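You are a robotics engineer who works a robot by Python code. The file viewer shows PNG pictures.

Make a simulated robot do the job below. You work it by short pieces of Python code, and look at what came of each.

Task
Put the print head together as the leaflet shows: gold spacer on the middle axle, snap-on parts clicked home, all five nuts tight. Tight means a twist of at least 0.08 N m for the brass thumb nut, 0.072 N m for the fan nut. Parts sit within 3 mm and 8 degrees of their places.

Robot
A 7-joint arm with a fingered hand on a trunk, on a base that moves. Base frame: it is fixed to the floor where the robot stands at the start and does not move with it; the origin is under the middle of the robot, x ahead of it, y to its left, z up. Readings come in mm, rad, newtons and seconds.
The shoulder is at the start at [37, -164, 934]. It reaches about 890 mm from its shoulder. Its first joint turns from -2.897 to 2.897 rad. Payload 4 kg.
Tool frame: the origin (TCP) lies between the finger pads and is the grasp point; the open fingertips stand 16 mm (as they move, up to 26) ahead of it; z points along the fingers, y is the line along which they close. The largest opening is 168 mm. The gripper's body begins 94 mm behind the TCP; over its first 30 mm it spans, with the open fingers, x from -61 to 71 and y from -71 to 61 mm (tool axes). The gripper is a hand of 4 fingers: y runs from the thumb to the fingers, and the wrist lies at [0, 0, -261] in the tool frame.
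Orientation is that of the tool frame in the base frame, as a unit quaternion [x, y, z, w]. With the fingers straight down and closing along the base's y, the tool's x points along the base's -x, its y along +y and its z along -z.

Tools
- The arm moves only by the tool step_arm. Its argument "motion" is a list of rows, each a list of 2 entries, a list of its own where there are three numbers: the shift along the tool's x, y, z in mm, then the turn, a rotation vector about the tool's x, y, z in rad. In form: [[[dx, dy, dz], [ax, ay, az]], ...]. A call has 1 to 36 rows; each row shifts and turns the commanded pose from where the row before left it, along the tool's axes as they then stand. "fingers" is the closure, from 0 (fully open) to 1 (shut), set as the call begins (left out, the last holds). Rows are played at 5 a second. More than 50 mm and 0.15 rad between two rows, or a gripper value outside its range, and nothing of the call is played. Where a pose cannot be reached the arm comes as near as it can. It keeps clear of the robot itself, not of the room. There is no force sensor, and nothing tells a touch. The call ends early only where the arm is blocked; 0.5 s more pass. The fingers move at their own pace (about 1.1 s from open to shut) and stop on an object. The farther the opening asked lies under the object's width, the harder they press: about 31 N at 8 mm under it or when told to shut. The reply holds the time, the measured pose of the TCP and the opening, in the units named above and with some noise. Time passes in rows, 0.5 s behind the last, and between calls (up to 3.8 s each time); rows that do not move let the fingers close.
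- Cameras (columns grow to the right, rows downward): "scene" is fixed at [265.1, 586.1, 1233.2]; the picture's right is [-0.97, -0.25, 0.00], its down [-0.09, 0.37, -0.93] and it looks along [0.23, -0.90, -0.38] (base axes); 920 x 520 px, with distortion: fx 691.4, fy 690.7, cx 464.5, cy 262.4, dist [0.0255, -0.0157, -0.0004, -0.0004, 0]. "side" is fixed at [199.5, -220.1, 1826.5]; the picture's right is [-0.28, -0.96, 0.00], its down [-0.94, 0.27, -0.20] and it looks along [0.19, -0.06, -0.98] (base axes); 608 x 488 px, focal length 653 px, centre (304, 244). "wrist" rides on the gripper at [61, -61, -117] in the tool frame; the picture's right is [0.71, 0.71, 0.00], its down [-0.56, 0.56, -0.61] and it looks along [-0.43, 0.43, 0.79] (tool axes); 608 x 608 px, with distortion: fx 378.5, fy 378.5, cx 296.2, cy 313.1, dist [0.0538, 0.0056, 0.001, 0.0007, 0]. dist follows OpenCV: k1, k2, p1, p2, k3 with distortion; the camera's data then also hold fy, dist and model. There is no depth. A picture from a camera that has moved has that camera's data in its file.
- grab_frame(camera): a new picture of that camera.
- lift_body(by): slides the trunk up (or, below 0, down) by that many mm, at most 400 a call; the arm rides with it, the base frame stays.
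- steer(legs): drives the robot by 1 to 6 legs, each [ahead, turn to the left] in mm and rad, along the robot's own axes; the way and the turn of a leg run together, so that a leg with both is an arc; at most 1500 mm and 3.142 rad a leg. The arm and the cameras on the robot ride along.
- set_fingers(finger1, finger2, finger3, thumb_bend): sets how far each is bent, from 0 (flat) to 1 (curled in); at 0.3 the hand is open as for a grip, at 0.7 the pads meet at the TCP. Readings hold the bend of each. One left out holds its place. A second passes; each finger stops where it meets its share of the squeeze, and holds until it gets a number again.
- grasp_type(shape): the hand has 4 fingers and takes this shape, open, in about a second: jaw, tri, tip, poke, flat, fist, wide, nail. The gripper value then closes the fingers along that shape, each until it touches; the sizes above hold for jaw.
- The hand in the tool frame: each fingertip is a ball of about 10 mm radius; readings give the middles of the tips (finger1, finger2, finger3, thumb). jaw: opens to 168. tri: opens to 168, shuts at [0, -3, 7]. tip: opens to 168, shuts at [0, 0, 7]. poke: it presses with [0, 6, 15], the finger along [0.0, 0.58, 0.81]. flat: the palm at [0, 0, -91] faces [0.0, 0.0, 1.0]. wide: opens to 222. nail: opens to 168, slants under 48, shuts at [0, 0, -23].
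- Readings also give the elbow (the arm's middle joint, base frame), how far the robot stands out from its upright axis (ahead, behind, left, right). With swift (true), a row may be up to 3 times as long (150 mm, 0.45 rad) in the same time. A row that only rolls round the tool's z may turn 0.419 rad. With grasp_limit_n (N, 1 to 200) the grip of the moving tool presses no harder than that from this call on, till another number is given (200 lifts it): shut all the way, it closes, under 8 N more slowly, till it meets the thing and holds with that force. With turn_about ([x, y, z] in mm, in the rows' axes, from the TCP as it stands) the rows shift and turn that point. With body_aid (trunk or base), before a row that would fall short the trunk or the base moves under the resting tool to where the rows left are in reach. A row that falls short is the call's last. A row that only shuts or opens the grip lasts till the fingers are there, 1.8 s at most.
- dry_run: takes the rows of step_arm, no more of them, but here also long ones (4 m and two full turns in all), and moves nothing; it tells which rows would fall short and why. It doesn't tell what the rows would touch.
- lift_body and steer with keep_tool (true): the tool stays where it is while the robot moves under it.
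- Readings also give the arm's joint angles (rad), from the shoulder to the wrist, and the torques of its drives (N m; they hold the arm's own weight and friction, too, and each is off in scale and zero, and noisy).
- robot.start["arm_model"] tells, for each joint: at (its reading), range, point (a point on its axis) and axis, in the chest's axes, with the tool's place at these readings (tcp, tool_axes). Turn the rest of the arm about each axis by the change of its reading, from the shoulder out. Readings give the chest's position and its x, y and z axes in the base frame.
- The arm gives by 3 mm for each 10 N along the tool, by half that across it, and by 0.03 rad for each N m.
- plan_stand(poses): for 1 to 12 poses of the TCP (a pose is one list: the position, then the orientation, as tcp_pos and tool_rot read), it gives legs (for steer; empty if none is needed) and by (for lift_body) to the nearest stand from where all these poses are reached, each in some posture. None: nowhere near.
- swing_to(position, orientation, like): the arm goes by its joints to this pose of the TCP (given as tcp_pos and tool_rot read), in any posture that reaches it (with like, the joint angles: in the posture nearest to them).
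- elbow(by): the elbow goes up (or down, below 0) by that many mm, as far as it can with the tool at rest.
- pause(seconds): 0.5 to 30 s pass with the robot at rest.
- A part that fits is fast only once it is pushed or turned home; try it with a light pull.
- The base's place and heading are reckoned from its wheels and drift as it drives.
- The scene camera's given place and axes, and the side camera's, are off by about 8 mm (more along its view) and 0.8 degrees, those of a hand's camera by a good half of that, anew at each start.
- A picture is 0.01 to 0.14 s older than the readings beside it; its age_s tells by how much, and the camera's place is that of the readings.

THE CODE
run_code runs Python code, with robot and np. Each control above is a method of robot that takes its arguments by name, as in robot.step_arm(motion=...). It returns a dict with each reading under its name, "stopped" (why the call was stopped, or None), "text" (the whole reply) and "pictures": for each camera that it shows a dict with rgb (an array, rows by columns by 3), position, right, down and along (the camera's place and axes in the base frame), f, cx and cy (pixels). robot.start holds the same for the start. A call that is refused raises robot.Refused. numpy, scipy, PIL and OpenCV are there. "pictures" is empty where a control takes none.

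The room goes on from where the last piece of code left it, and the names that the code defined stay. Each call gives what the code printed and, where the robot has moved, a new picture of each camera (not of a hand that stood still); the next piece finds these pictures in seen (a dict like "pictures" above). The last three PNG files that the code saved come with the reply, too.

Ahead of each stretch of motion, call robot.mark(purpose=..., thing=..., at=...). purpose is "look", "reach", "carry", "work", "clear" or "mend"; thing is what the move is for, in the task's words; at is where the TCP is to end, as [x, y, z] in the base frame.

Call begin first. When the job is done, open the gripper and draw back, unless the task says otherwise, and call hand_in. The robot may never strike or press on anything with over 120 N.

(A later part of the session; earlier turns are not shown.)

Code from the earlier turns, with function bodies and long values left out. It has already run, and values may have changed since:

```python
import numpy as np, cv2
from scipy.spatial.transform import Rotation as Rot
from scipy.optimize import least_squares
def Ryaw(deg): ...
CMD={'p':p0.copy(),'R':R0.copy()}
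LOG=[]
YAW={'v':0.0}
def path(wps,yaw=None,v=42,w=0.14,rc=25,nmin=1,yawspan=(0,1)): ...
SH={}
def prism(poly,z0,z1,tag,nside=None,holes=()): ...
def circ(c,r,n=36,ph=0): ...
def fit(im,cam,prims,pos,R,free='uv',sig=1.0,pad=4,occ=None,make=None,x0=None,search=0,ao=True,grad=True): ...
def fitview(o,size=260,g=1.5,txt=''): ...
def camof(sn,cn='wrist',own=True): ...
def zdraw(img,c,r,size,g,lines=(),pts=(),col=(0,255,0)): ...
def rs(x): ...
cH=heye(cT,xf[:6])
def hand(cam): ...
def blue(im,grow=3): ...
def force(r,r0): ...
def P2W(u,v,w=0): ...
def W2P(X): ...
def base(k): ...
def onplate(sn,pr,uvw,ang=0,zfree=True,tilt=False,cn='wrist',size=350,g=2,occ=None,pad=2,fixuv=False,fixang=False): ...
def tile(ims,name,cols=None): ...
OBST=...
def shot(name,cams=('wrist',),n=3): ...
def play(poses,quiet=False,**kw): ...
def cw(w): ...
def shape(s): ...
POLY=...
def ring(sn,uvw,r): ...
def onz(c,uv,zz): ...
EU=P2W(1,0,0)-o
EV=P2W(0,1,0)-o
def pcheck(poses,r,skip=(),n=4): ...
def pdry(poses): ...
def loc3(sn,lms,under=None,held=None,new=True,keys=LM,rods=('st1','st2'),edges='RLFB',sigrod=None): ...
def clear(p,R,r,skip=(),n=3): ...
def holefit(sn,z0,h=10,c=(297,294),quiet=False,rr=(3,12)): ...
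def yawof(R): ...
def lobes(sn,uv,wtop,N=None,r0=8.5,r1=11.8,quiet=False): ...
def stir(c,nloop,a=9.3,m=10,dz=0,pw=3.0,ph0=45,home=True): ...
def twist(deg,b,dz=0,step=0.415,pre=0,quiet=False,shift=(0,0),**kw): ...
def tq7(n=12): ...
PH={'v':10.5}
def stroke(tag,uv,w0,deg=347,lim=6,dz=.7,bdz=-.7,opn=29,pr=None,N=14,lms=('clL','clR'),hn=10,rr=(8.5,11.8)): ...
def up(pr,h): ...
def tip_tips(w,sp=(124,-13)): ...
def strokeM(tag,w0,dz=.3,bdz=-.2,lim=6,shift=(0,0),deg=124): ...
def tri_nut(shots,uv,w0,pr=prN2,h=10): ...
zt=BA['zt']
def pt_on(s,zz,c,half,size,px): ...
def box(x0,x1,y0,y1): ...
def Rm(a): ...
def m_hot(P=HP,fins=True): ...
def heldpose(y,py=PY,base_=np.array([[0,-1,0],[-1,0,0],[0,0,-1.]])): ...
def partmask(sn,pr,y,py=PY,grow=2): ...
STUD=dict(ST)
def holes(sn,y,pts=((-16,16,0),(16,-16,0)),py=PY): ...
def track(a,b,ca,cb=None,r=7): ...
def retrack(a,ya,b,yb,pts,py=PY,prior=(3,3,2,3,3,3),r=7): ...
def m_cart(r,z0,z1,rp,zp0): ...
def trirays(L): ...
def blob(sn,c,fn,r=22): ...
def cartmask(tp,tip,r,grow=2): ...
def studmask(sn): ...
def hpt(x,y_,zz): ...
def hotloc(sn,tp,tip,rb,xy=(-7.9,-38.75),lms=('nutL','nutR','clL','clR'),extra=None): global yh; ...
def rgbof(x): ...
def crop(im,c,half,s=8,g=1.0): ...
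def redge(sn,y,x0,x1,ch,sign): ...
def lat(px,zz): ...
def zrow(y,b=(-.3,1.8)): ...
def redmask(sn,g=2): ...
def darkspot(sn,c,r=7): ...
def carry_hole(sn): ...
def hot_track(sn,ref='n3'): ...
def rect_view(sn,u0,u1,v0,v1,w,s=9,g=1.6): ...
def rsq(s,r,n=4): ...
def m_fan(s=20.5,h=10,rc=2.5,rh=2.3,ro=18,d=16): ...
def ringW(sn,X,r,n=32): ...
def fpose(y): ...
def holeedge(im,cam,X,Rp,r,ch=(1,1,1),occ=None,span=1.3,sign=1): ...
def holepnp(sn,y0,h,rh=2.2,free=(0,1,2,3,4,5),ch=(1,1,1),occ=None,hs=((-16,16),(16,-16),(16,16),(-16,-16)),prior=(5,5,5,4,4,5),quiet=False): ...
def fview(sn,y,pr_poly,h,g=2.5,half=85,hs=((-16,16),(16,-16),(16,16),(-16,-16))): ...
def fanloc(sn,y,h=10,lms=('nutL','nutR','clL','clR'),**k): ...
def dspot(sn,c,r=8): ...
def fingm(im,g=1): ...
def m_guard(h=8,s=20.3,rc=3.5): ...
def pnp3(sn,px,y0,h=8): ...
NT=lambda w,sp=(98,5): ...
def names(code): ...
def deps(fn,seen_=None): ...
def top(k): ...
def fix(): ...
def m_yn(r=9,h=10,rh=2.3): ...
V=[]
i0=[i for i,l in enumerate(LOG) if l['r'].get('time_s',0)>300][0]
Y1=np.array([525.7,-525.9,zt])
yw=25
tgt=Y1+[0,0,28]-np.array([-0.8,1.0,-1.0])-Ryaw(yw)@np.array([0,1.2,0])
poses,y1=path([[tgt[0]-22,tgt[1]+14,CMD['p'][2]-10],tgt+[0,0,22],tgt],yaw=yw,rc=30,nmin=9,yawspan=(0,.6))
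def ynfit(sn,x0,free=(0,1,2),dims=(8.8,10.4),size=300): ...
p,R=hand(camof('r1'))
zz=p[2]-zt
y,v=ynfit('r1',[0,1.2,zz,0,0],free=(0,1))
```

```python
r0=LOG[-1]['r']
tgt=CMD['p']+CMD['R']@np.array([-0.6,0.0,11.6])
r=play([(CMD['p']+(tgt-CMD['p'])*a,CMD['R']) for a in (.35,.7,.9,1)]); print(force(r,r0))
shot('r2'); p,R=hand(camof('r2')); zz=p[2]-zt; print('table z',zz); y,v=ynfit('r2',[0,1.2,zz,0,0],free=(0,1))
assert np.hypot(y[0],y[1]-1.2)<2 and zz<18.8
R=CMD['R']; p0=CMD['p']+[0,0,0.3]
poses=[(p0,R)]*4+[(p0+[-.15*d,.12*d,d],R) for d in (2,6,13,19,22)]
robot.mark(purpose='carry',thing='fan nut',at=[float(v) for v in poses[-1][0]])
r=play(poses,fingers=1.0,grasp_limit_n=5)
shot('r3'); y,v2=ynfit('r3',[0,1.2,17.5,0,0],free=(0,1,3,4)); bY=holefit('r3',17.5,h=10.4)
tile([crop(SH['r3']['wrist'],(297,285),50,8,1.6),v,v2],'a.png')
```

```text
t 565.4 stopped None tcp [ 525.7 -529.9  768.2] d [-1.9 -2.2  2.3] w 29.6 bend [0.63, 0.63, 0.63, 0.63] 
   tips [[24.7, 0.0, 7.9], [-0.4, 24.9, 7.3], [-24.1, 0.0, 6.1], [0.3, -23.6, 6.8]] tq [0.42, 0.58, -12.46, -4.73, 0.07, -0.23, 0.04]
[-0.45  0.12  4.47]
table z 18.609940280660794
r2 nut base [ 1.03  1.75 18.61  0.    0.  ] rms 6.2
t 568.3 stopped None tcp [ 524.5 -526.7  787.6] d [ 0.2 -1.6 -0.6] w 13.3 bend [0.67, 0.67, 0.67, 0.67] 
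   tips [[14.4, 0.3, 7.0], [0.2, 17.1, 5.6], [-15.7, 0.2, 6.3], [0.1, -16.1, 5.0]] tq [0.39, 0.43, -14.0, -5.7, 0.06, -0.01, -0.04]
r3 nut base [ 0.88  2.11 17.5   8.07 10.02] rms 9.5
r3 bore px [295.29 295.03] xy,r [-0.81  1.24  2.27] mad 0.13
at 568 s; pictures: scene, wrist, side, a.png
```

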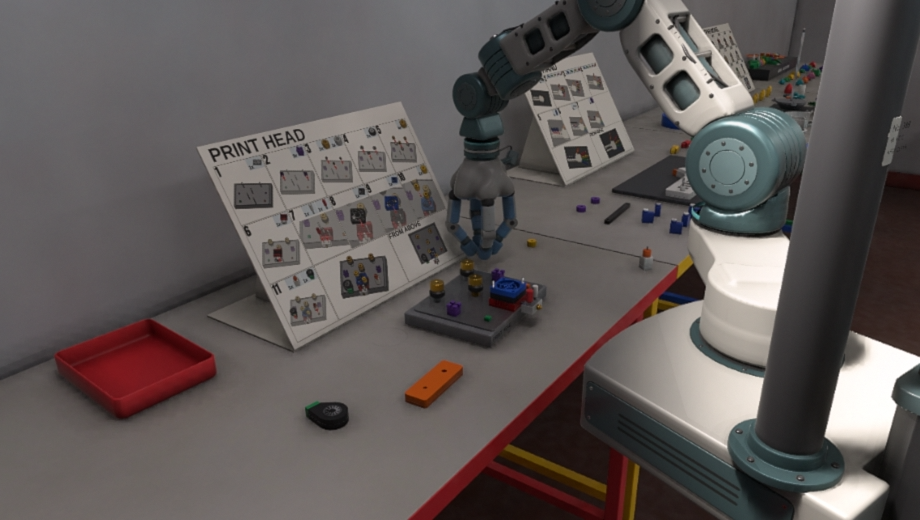

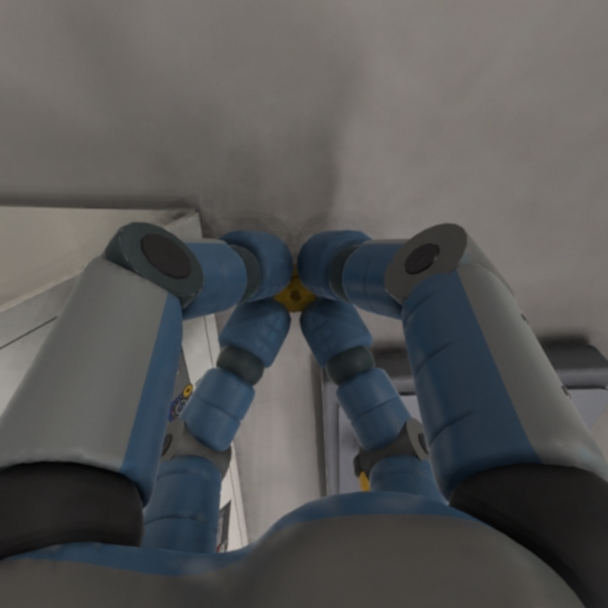

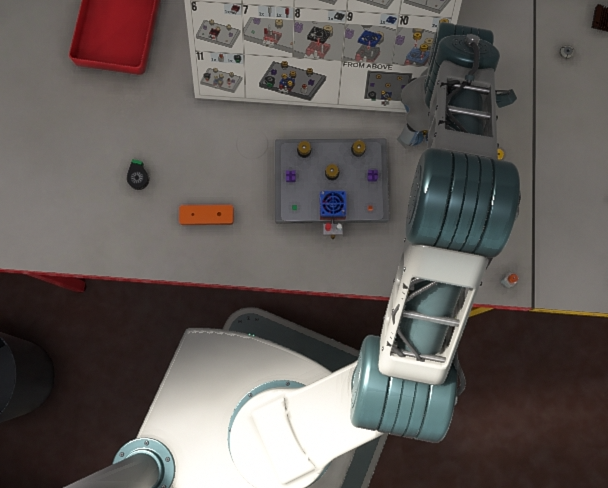

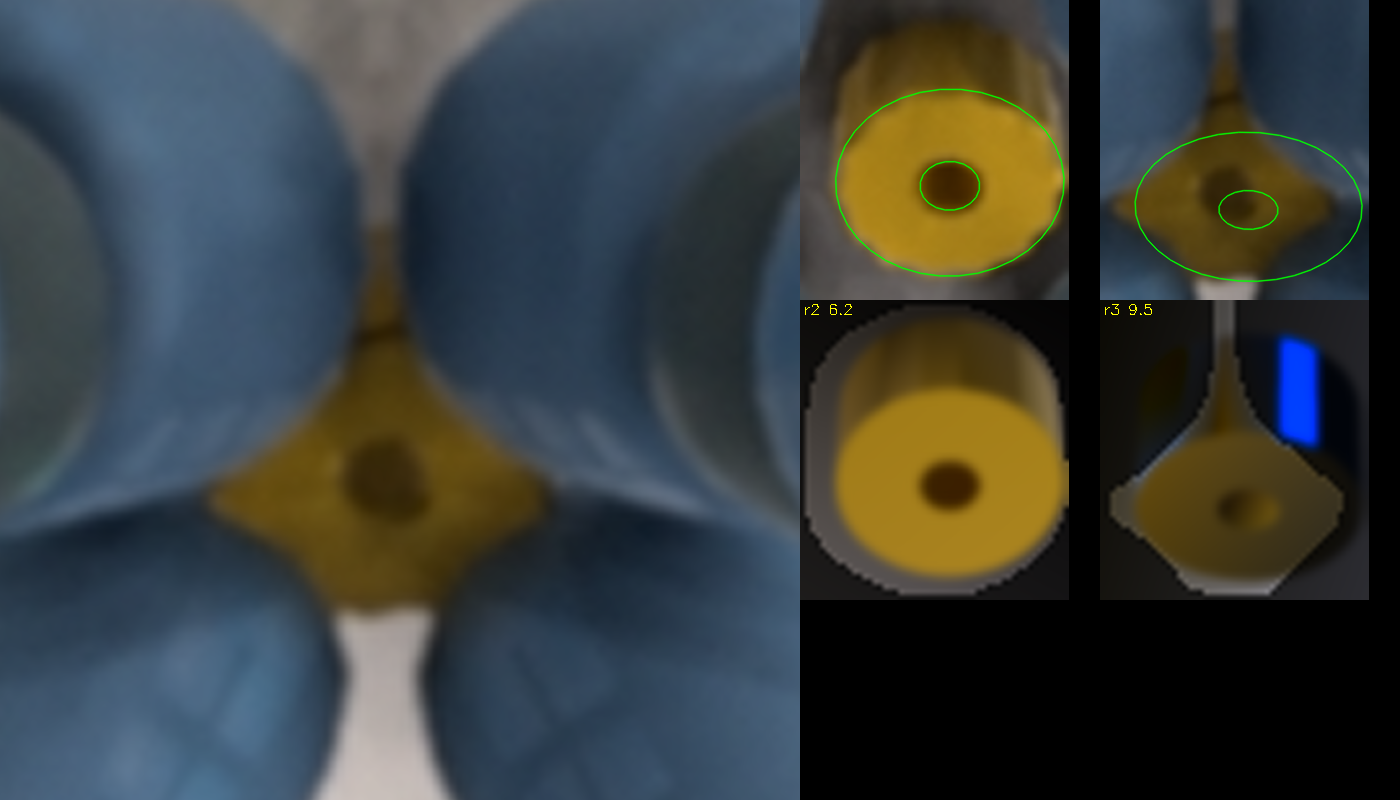

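```python
def yedges(b,h=10.4,r=8.8):
    k=r/2**.5; return [cH.proj(np.array(q))[1].round(1) for q in ([b[0]+k,b[1]-k,b[2]],[b[0]+k,b[1]-k,b[2]-h],[b[0]-k,b[1]+k,b[2]-h])]
print('model near bottom, near top, far top',yedges(bY),'seen 263.5 276.3 311.5')
OBST.pop('yn1',None)
yw=65; Rt=Ryaw(yw); SY={'st1':np.array([-15.8,-38.9]),'st2':np.array([16.2,-70.9])}
H=P2W(*SY['st1'],44.0); tgt=H-Rt@bY-np.array([-1.0,1.8,-1.8])
poses,y1=path([[CMD['p'][0]-14,CMD['p'][1]+16,tgt[2]+10],tgt+[0,0,12],tgt],yaw=yw,rc=22,yawspan=(.2,.9))
print(tgt,len(poses),pcheck(poses,16,n=4)); print([ (W2P(p+R@bY)).round().tolist() for p,R in poses])
print(pdry(poses))
robot.mark(purpose='carry',thing='fan nut',at=[float(v) for v in tgt])
r=play(poses); YAW['v']=y1; print(r['joint angles'])
shot('r4'); bY=holefit('r4',17.5,h=10.4)
p,R,V=loc3('r4',('nutL','nutR','nutM','clL','clR'),None,None,new=False,rods=(),edges='RLB'); print('nut base',W2P(p+R@bY))
tile([crop(SH['r4']['wrist'],(297,270),100,4,1.6)]+V,'a.png')
```

```text
model near bottom, near top, far top [np.float64(262.3), np.float64(276.4), np.float64(312.4)] seen 263.5 276.3 311.5
[ 462.71 -328.09  836.3 ] 9 [(7.5, 'st1'), (12.1, 'fanM'), (13.7, 'nutM'), (23.3, 'axM')]
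[[156.0, 72.0, 11.0], [150.0, 64.0, 37.0], [128.0, 48.0, 56.0], [98.0, 29.0, 56.0], [68.0, 11.0, 57.0], [38.0, -7.0, 57.0], [8.0, -24.0, 58.0], [-12.0, -36.0, 57.0], [-14.0, -37.0, 46.0]]
every row is in reach
t 570.6 stopped None tcp [ 459.8 -330.3  835. ] d [-2.9 -2.2 -1.3] w 13.3 bend [0.67, 0.67, 0.67, 0.67] 
   tips [[14.4, 0.3, 7.0], [0.2, 17.1, 5.6], [-15.7, 0.2, 6.3], [0.1, -16.1, 5.0]] tq [0.79, 0.48, -9.42, -5.39, -0.03, -0.05, 0.01]
[0.731, -1.414, 0.183, 2.14, 0.007, 0.824, -2.71]
r4 bore px [295.   295.16] xy,r [-0.94  1.2   2.21] mad 0.07
r4 hand [ 460.69 -327.7   833.57] off [-2.02  0.39 -2.73] tilt [-4. -6.] {'orange': [0.4, -0.2], 'axL@12': [-0.5, -0.4], 'axM@12': [0.7, -0.8]}
nut base [-14.17 -39.48  43.07]
at 571 s; pictures: scene, wrist, side, a.png
```

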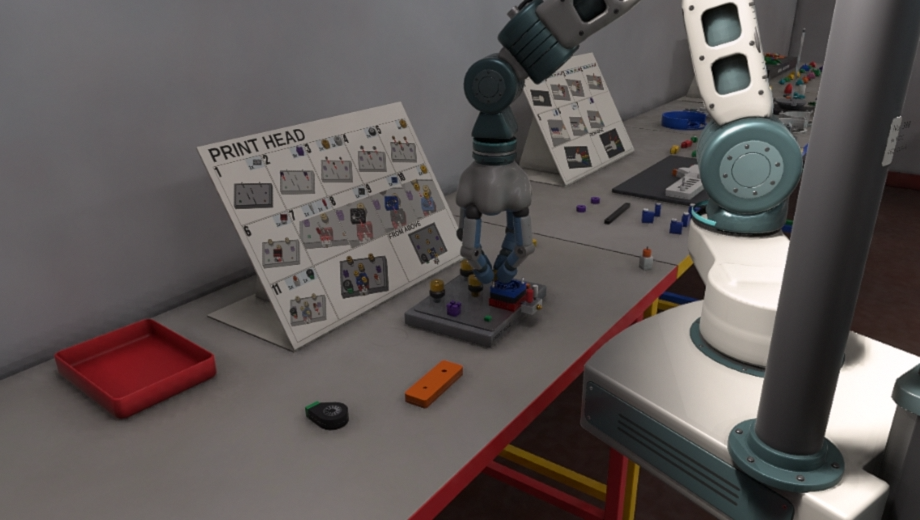

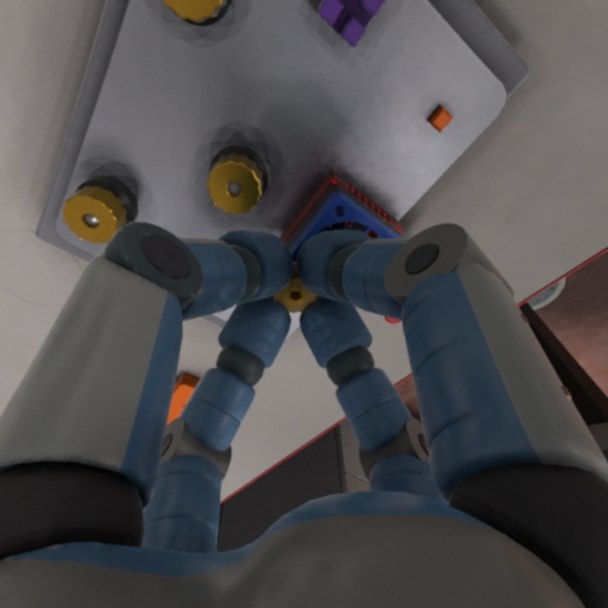

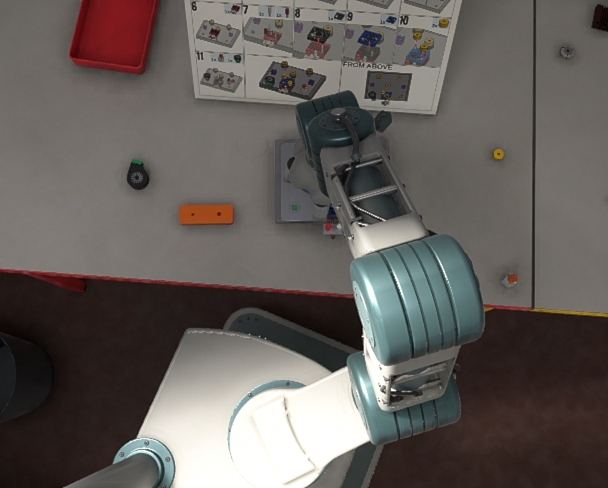

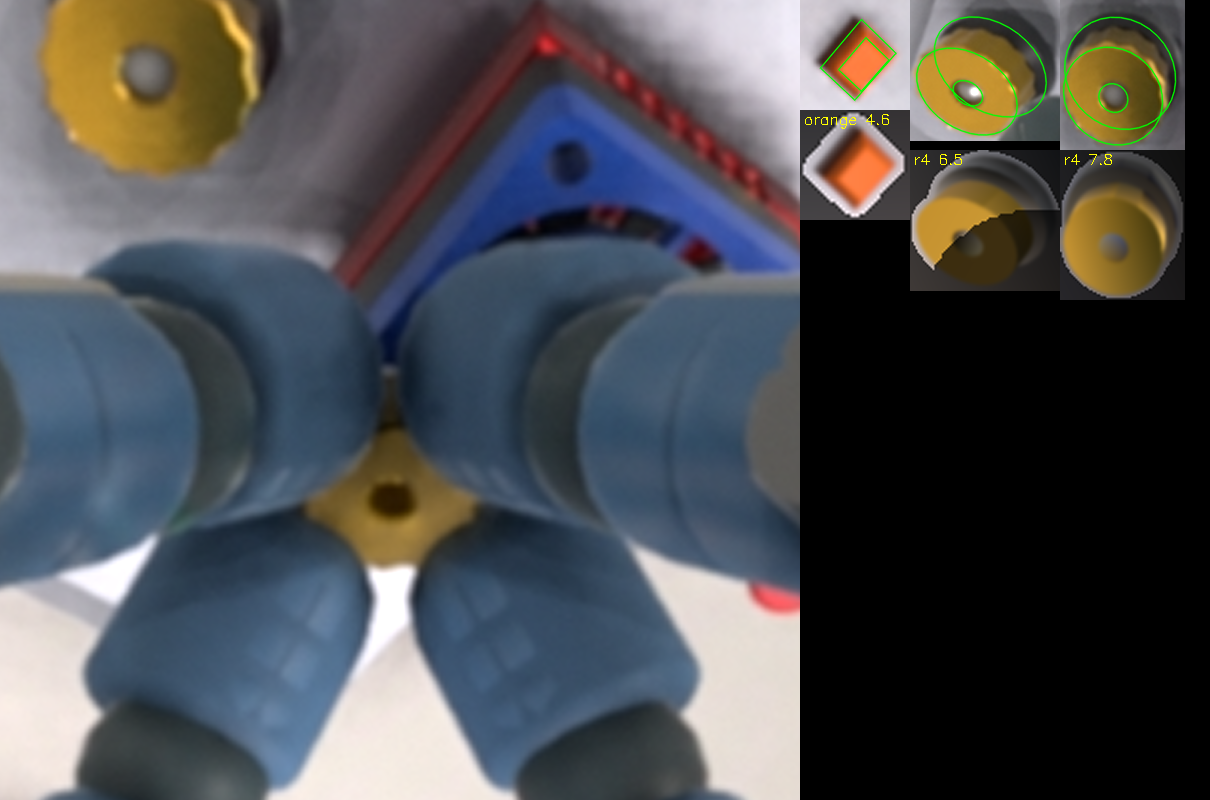

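```python
def ghole(sn,uv,w=30):
    c=camof(sn); im=SH[sn]['wrist']; X=P2W(*uv,w)
    for it in range(3):
        E=holeedge(im,c,X,np.eye(3),2.2,(0,0,1),fingm(im))
        if len(E)<10: return None
        P=np.array([onz(c,e,X[2]) for e in E]); so=least_squares(lambda x:np.linalg.norm(P[:,:2]-x[:2],axis=1)-x[2],[*X[:2],2.2],loss='cauchy',f_scale=.1); X=np.r_[so.x[:2],X[2]]
    return W2P(X)[:2].round(2),so.x[2].round(2),len(E)
print('q15',ghole('q15',(16,-39)),ghole('q15',(-16,-71)))
print('r4',ghole('r4',(16,-39)))
# stud tips by triangulation from clear views
def studtip(sn,k):
    c=camof(sn); return c.proj(P2W(*STUD[k],39.5))
tile([zdraw(SH[s]['wrist']['rgb'],studtip(s,k),16,300,1.3,lines=[ring(s,(*SY[k],40),1.9),ring(s,(*SY[k],33),1.9)]) for k in ('st1','st2') for s in ('q15','q14','p7','n10','n9')],'a.png',5)
```

```text
q15 (array([ 16.52, -39.02]), np.float64(2.14), 36) (array([-15.62, -71.04]), np.float64(2.13), 36)
r4 (array([ 16.63, -39.51]), np.float64(2.2), 36)
at 571 s; pictures: a.png
```

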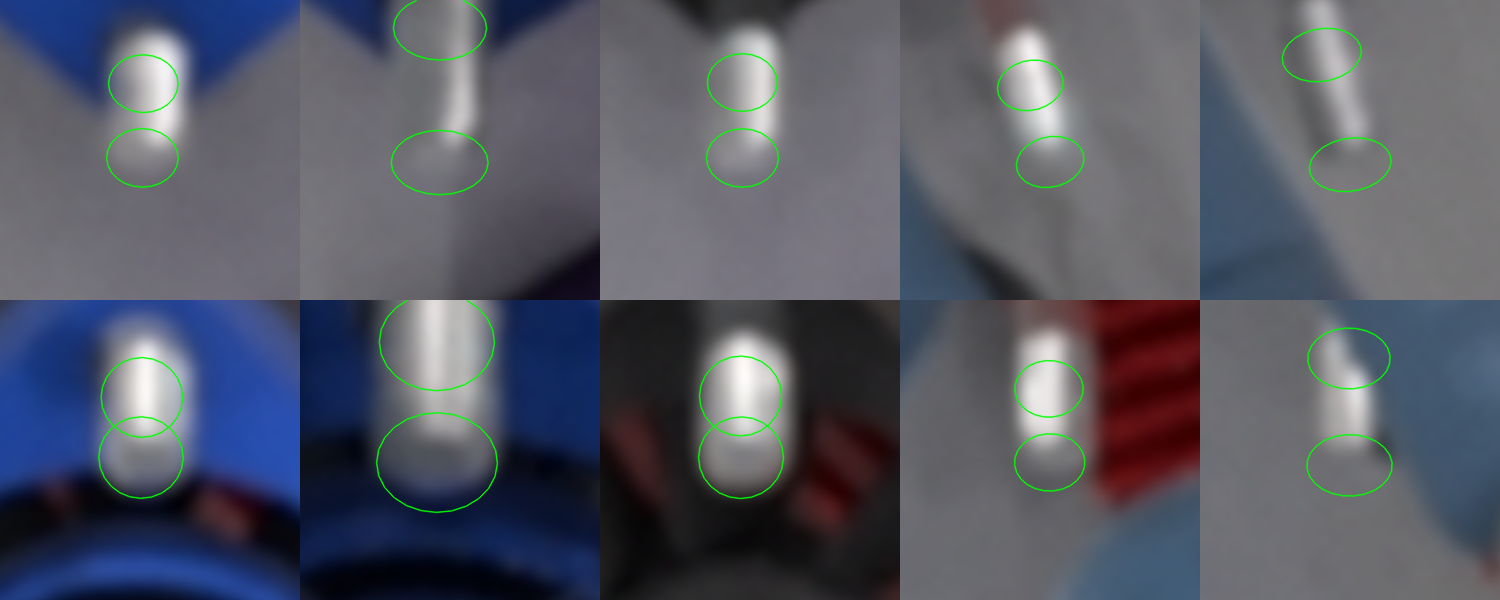

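```python
def nutloc(sn,k,ref=((16,-39),(16.52,-39.02)),z0=17.5,SQ={'st1':(-15.95,-39.05),'st2':(16.05,-71.05)}):
    b=holefit(sn,z0,h=10.4); p,R,V=loc3(sn,('nutL','nutR','nutM','clL','clR'),None,None,new=False,rods=(),edges='RLB'); N=W2P(p+R@b)
    g=ghole(sn,ref[0]); d=(g[0]-ref[1]) if g else np.zeros(2); S=np.array(SQ[k])+d; e=S-N[:2]
    print('nut base',N.round(2),'stud',S.round(2),'guard hole',g,'need',(e[0]*EU[:2]+e[1]*EV[:2]).round(2)); return b,N,e
r0=LOG[-1]['r']
tgt=CMD['p']+np.array([-0.1,0.7,-1.8]); robot.mark(purpose='work',thing='fan nut',at=[float(v) for v in tgt-[0,0,8]])
r=play([(CMD['p']+(tgt-CMD['p'])*a,CMD['R']) for a in (.6,1)])
shot('r5'); bY,N,e=nutloc('r5','st1')
```

```text
t 571.4 stopped None tcp [ 461.9 -329.5  834.7] d [-0.7 -2.1  0.2] w 13.4 bend [0.67, 0.67, 0.67, 0.67] 
   tips [[14.4, 0.3, 7.0], [0.2, 17.1, 5.6], [-15.7, 0.2, 6.3], [0.1, -16.1, 5.0]] tq [0.74, -0.08, -9.43, -5.03, 0.05, -0.07, -0.02]
r5 bore px [294.91 295.18] xy,r [-0.97  1.18  2.23] mad 0.07
r5 hand [ 461.78 -326.61  831.94] off [-0.83  0.78 -2.56] tilt [-4. -6.] {'orange': [0.4, -0.3], 'axL@12': [-0.4, -0.1], 'axM@12': [0.8, -0.4]}
nut base [-15.54 -38.71  41.43] stud [-15.78 -39.5 ] guard hole (array([ 16.69, -39.47]), np.float64(2.17), 36) need [-0.69  0.45]
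at 571 s; pictures: scene, wrist, side
```

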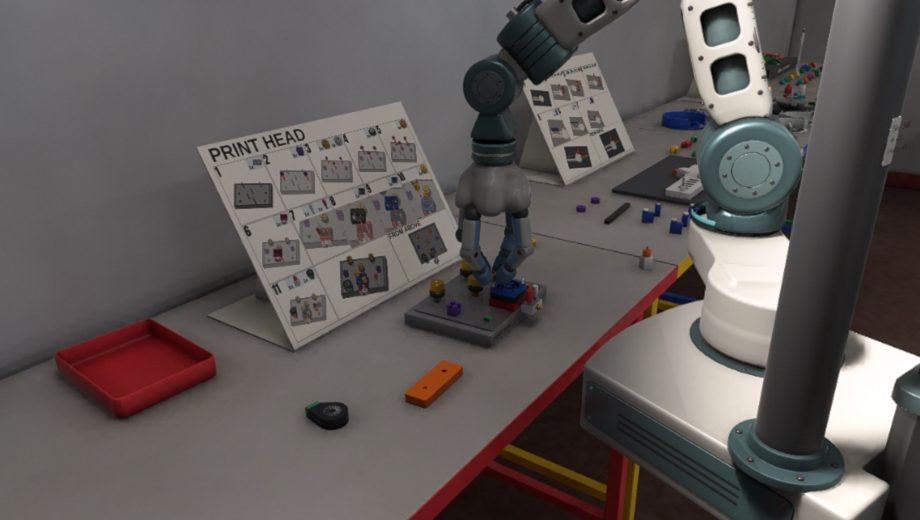

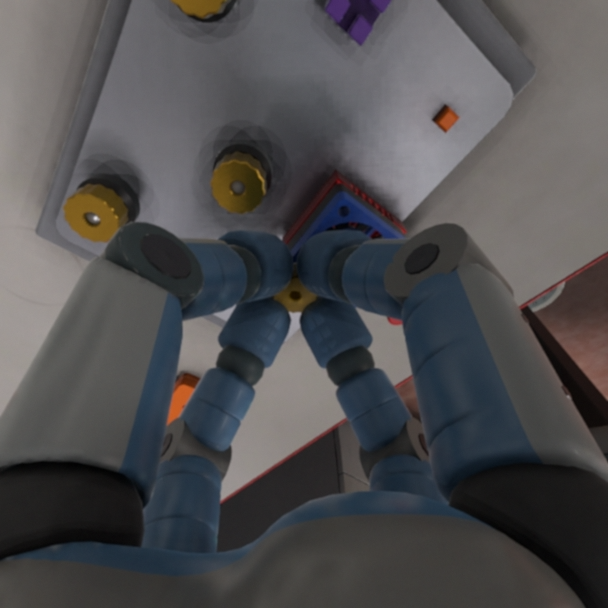

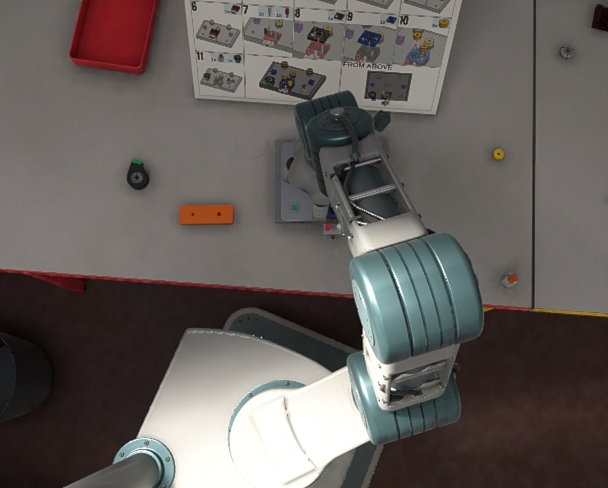

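```python
p0=CMD['p']+np.array([-0.4,0.1,0])
r=play([(p0-[0,0,d],CMD['R']) for d in (.4,1.2,2.2,3.4,4.6)]); print(force(r,r0))
shot('r6'); bY,N,e=nutloc('r6','st1')
tile([crop(SH[k]['wrist'],(297,285),40,10,2.0) for k in ('r5','r6')],'a.png')
```

```text
t 572.9 stopped None tcp [ 460.4 -328.7  827.5] d [-1.8 -1.4 -2.4] w 13.3 bend [0.67, 0.67, 0.67, 0.67] 
   tips [[14.4, 0.3, 7.0], [0.2, 17.1, 5.6], [-15.7, 0.2, 6.3], [0.1, -16.1, 5.0]] tq [0.88, 0.22, -9.24, -5.11, 0.01, -0.13, -0.02]
[ 0.22 -0.19  0.56]
r6 bore px [294.93 295.17] xy,r [-0.96  1.18  2.25] mad 0.12
r6 hand [ 461.79 -326.29  826.97] off [-0.42  1.   -2.93] tilt [-6. -4.] {'orange': [0.3, -0.3], 'axL@12': [-0.2, -0.2], 'axM@12': [1.0, -0.4]}
nut base [-15.87 -38.83  36.47] stud [-15.84 -39.51] guard hole (array([ 16.63, -39.48]), np.float64(2.2), 36) need [-0.67  0.16]
at 573 s; pictures: scene, wrist, side, a.png
```

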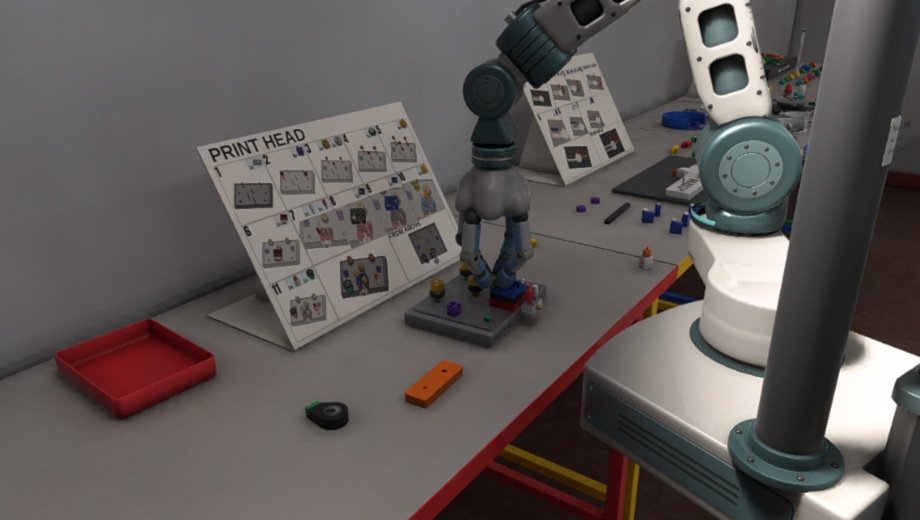

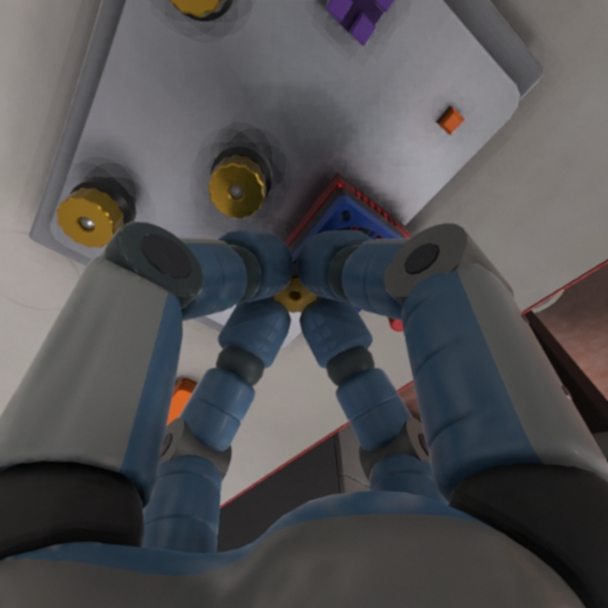

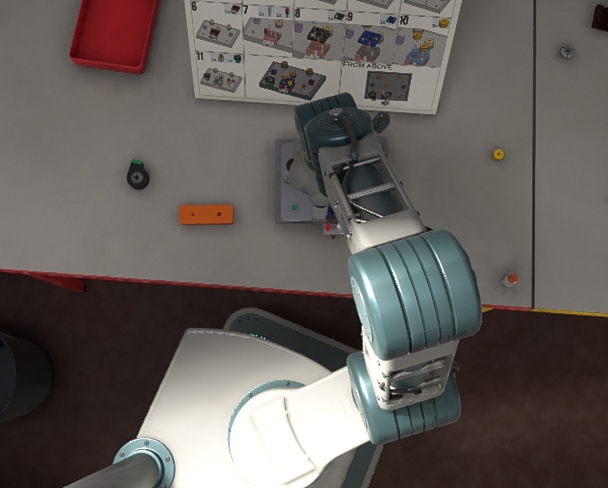

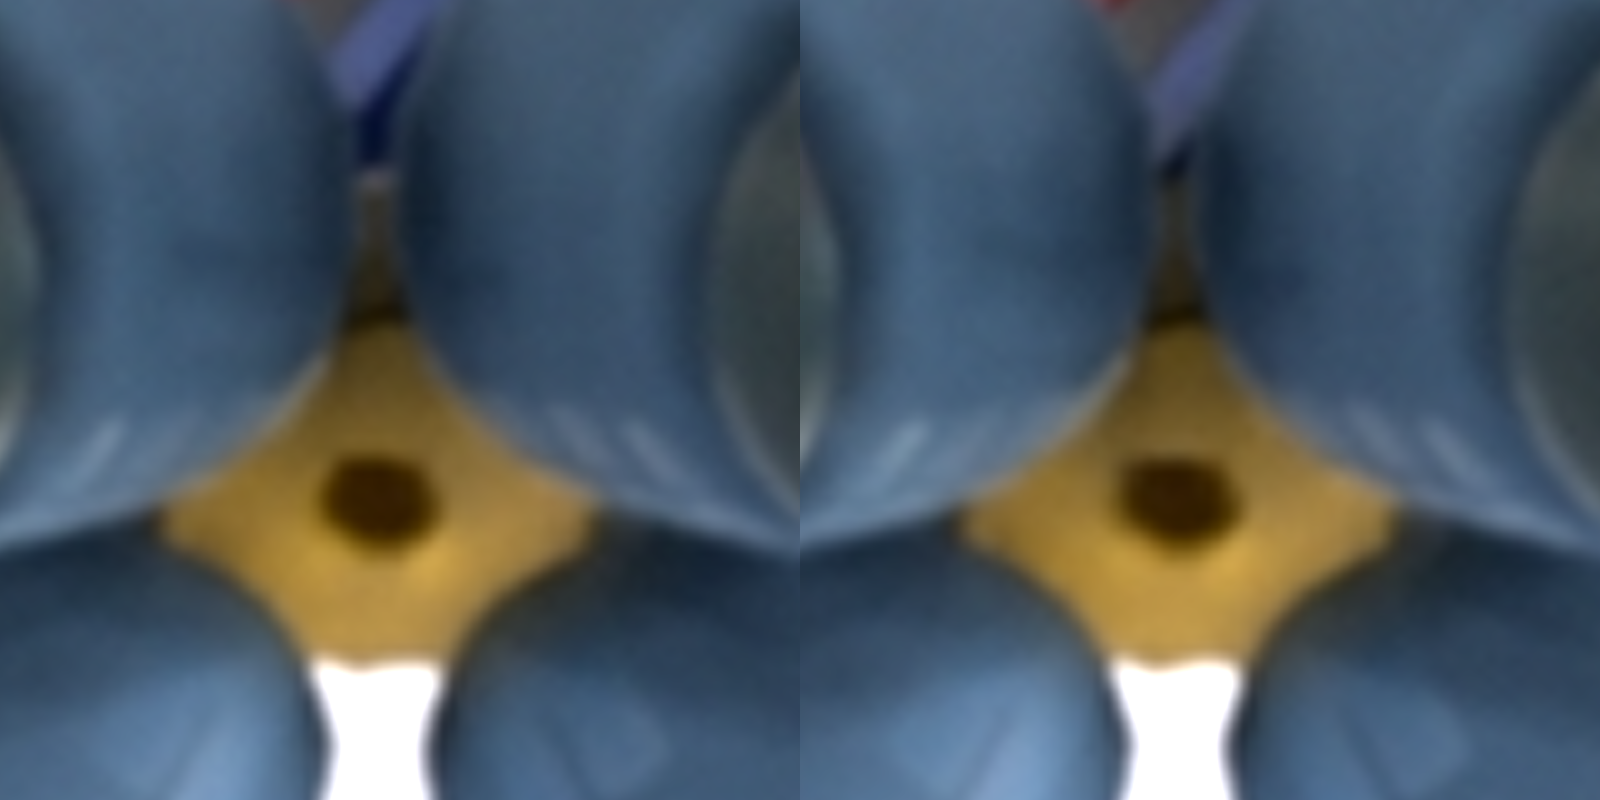

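```python
p0=CMD['p']+np.array([-0.2,0.0,0])
r=play([(p0-[0,0,d],CMD['R']) for d in (1.2,2.6,4.0)]); print(force(r,r0))
shot('r7'); bY,N,e=nutloc('r7','st1')
tile([crop(SH[k]['wrist'],(297,285),40,10,2.0) for k in ('r6','r7')],'a.png')
```

```text
t 574.0 stopped None tcp [ 461.4 -328.6  825.9] d [-0.6 -1.3 -0. ] w 13.2 bend [0.67, 0.67, 0.67, 0.67] 
   tips [[14.4, 0.3, 7.0], [0.2, 17.1, 5.6], [-15.9, 0.0, 7.2], [0.1, -16.1, 5.0]] tq [0.83, 0.08, -9.86, -5.44, 0.23, -0.34, -0.01]
[-0.05 -0.15 -0.94]
r7 bore px [295.79 296.08] xy,r [-1.04  1.74  1.91] mad 0.12
r7 hand [ 461.31 -326.22  823.76] off [-0.7   1.07 -2.15] tilt [-4. -3.] {'orange': [0.3, -0.2], 'axL@12': [-0.3, -0.4], 'axM@12': [0.9, -0.6]}
nut base [-15.99 -39.83  33.26] stud [-15.86 -39.47] guard hole (array([ 16.61, -39.44]), np.float64(2.23), 36) need [ 0.32 -0.22]
at 574 s; pictures: scene, wrist, side, a.png
```

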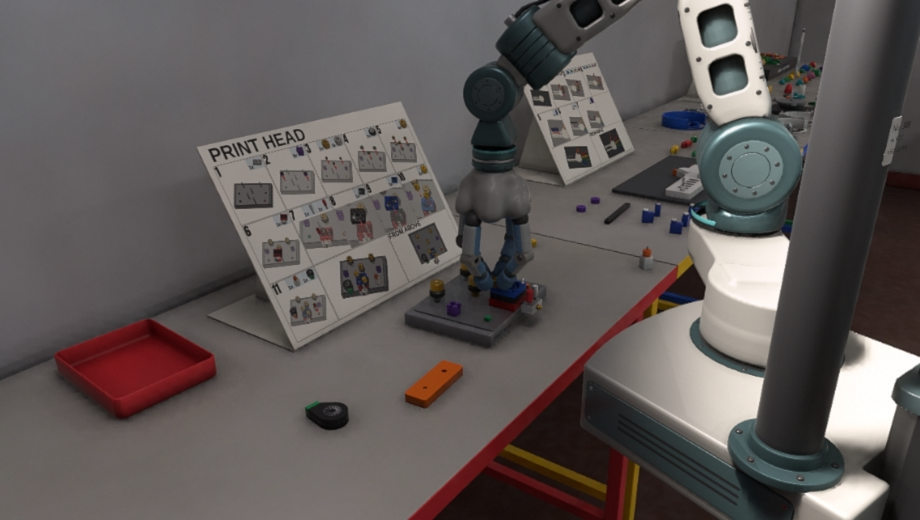

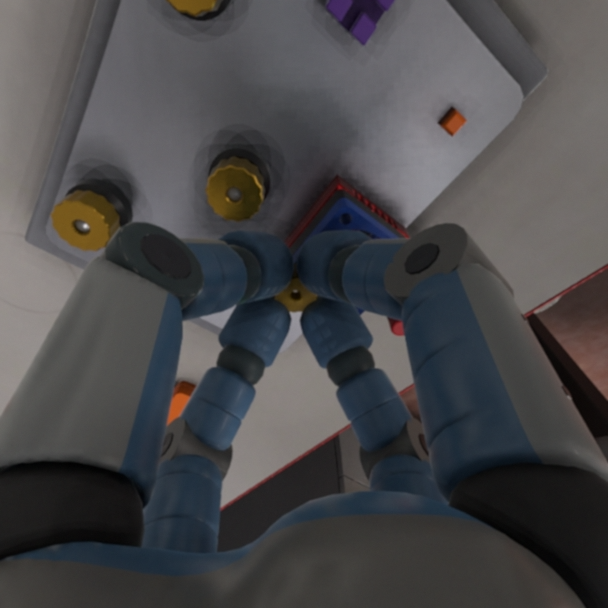

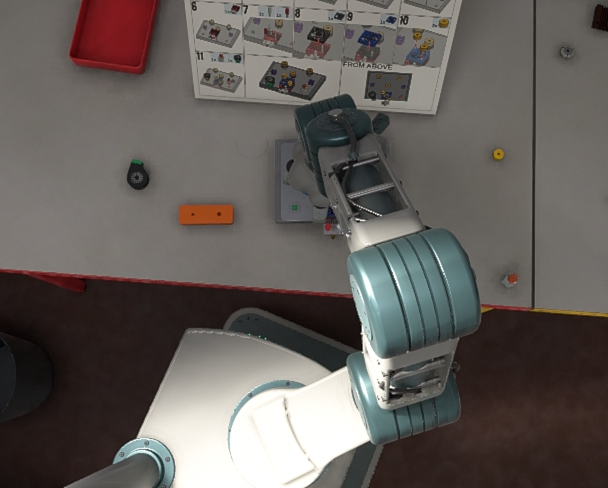

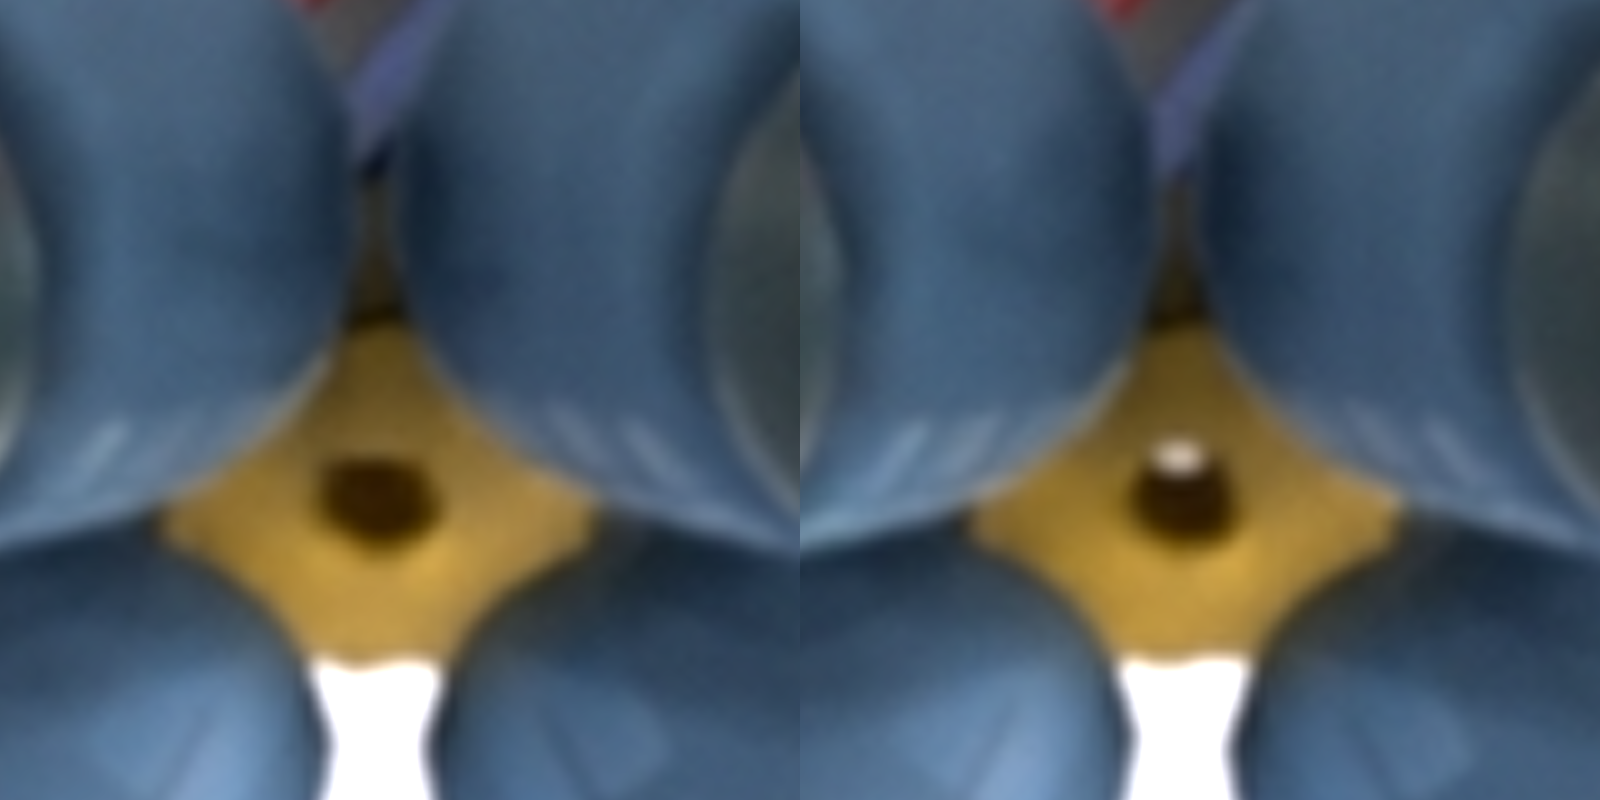

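```python
bT=np.array([-0.5,0.6,0.]); robot.mark(purpose='work',thing='fan nut',at=[float(v) for v in CMD['p']-[0,0,3]])
r=twist(347,bT,dz=2.0,fingers=1.0,grasp_limit_n=6); print(force(r,r0))
shot('r8'); p,R,V=loc3('r8',('nutL','nutR','nutM','clL','clR'),None,None,new=False,rods=(),edges='RLB'); print('tcp',W2P(p),'nut base if unmoved',W2P(p+R@[-.95,1.2,17.5]))
tile([crop(SH[k]['wrist'],(297,285),40,10,2.0) for k in ('r7','r8')],'a.png')
```

```text
t 578.8 yaw -282 q7 3.018 d [-1.2 -0.2  0.1] w 13.9 tq7 0.02
[-5.62  2.14 20.42]
r8 hand [ 461.59 -325.82  822.7 ] off [-0.57  1.38 -1.2 ] tilt [-2. -1.] {'orange': [0.5, -0.2], 'axL@12': [0.1, -0.7], 'axM@12': [0.4, -0.8], 'purpR': [-0.7, 0.0]}
tcp [-15.22 -38.05  49.7 ] nut base if unmoved [-16.07 -39.34  32.2 ]
at 579 s; pictures: scene, wrist, side, a.png
```

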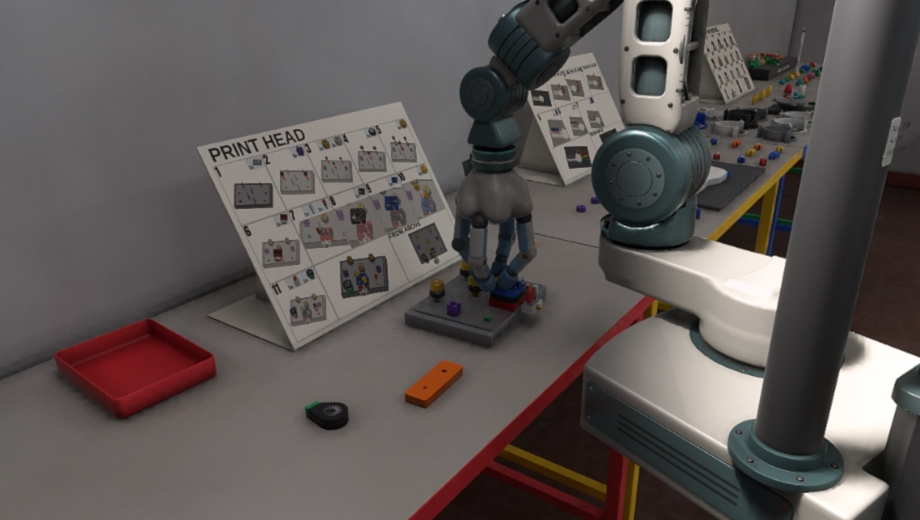

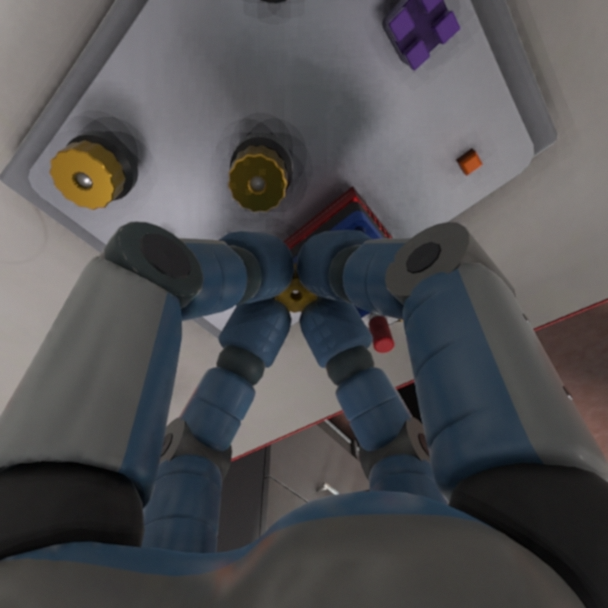

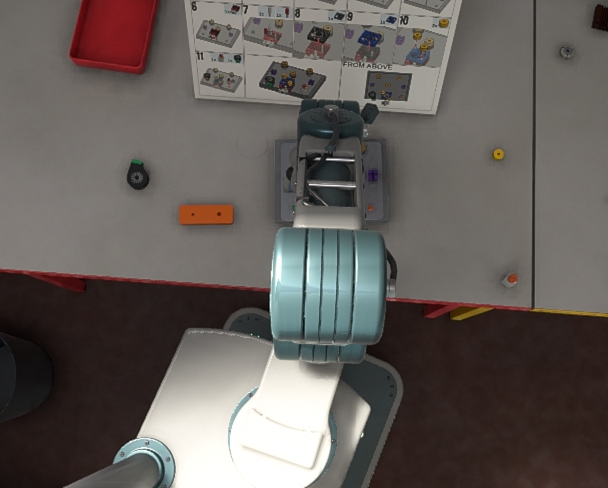

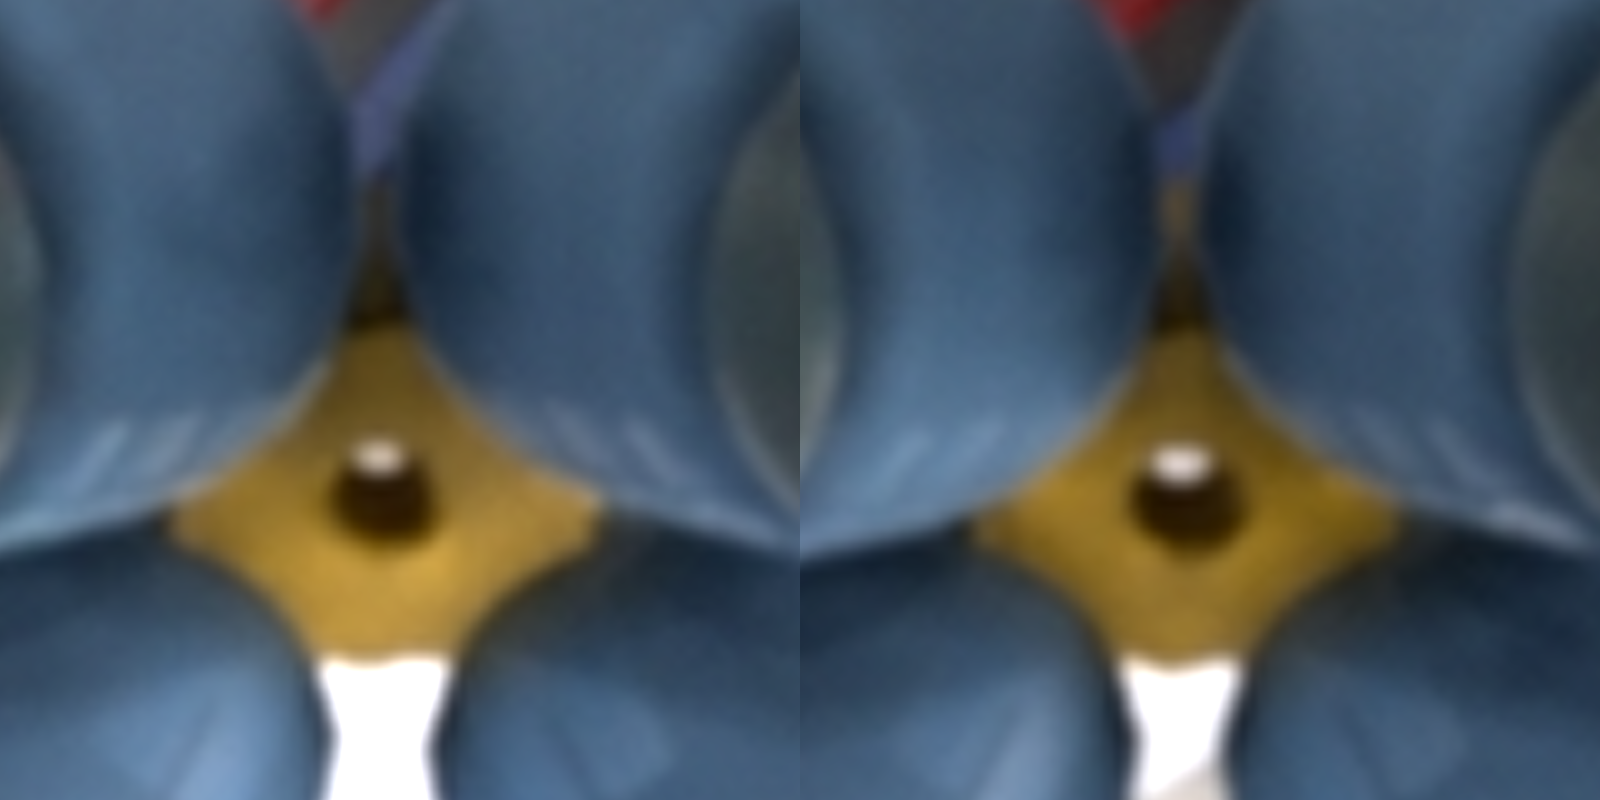

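```python
prY=m_yn(8.8,10.4,2.3); LMN=('nutL','nutR','nutM','clL','clR')
def yh_(sn,uv,w0):
    import io,contextlib
    with contextlib.redirect_stdout(io.StringIO()):
        p,R,V=loc3(sn,LMN,None,None,new=False,rods=(),edges='RLB')
        y,v=onplate(sn,prY,(*uv,w0),zfree=True,fixang=True,fixuv=True,size=250,g=1.5,occ=fingm(SH[sn]['wrist'],1),pad=3)
    print(sn,'nut base %.2f'%y[2],'tcp w %.2f'%W2P(p)[2],'cmd w %.2f'%(SH[sn]['log']['cmd'][0][2]-773),'stud in hand',((P2W(*uv,y[2]+8)-p)@R).round(2)); return y[2],v
r=twist(-347,bT,dz=-0.7,pre=1,fingers=cw(26),grasp_limit_n=30)
shot('r9'); uv1=(-15.9,-39.4); w_,v=yh_('r9',uv1,32.3)
PH['v']=lobes('r9',uv1,w_+10.4,r0=7.3,r1=10.5)
tile([crop(SH['r9']['wrist'],(297,285),40,10,2.0),v],'a.png')
```

```text
t 583.3 yaw 65 q7 -2.735 d [-0.7 -0.2 -2.1] w 26.7 tq7 -0.03
r9 nut base 32.03 tcp w 48.71 cmd w 51.60 stud in hand [-0.62  1.9   8.67]
r9 lobes 14 amp 0.10 phase 19.3 r,du,dv [ 8.51  0.08 -0.1 ] n 180
at 583 s; pictures: scene, wrist, side, a.png
```

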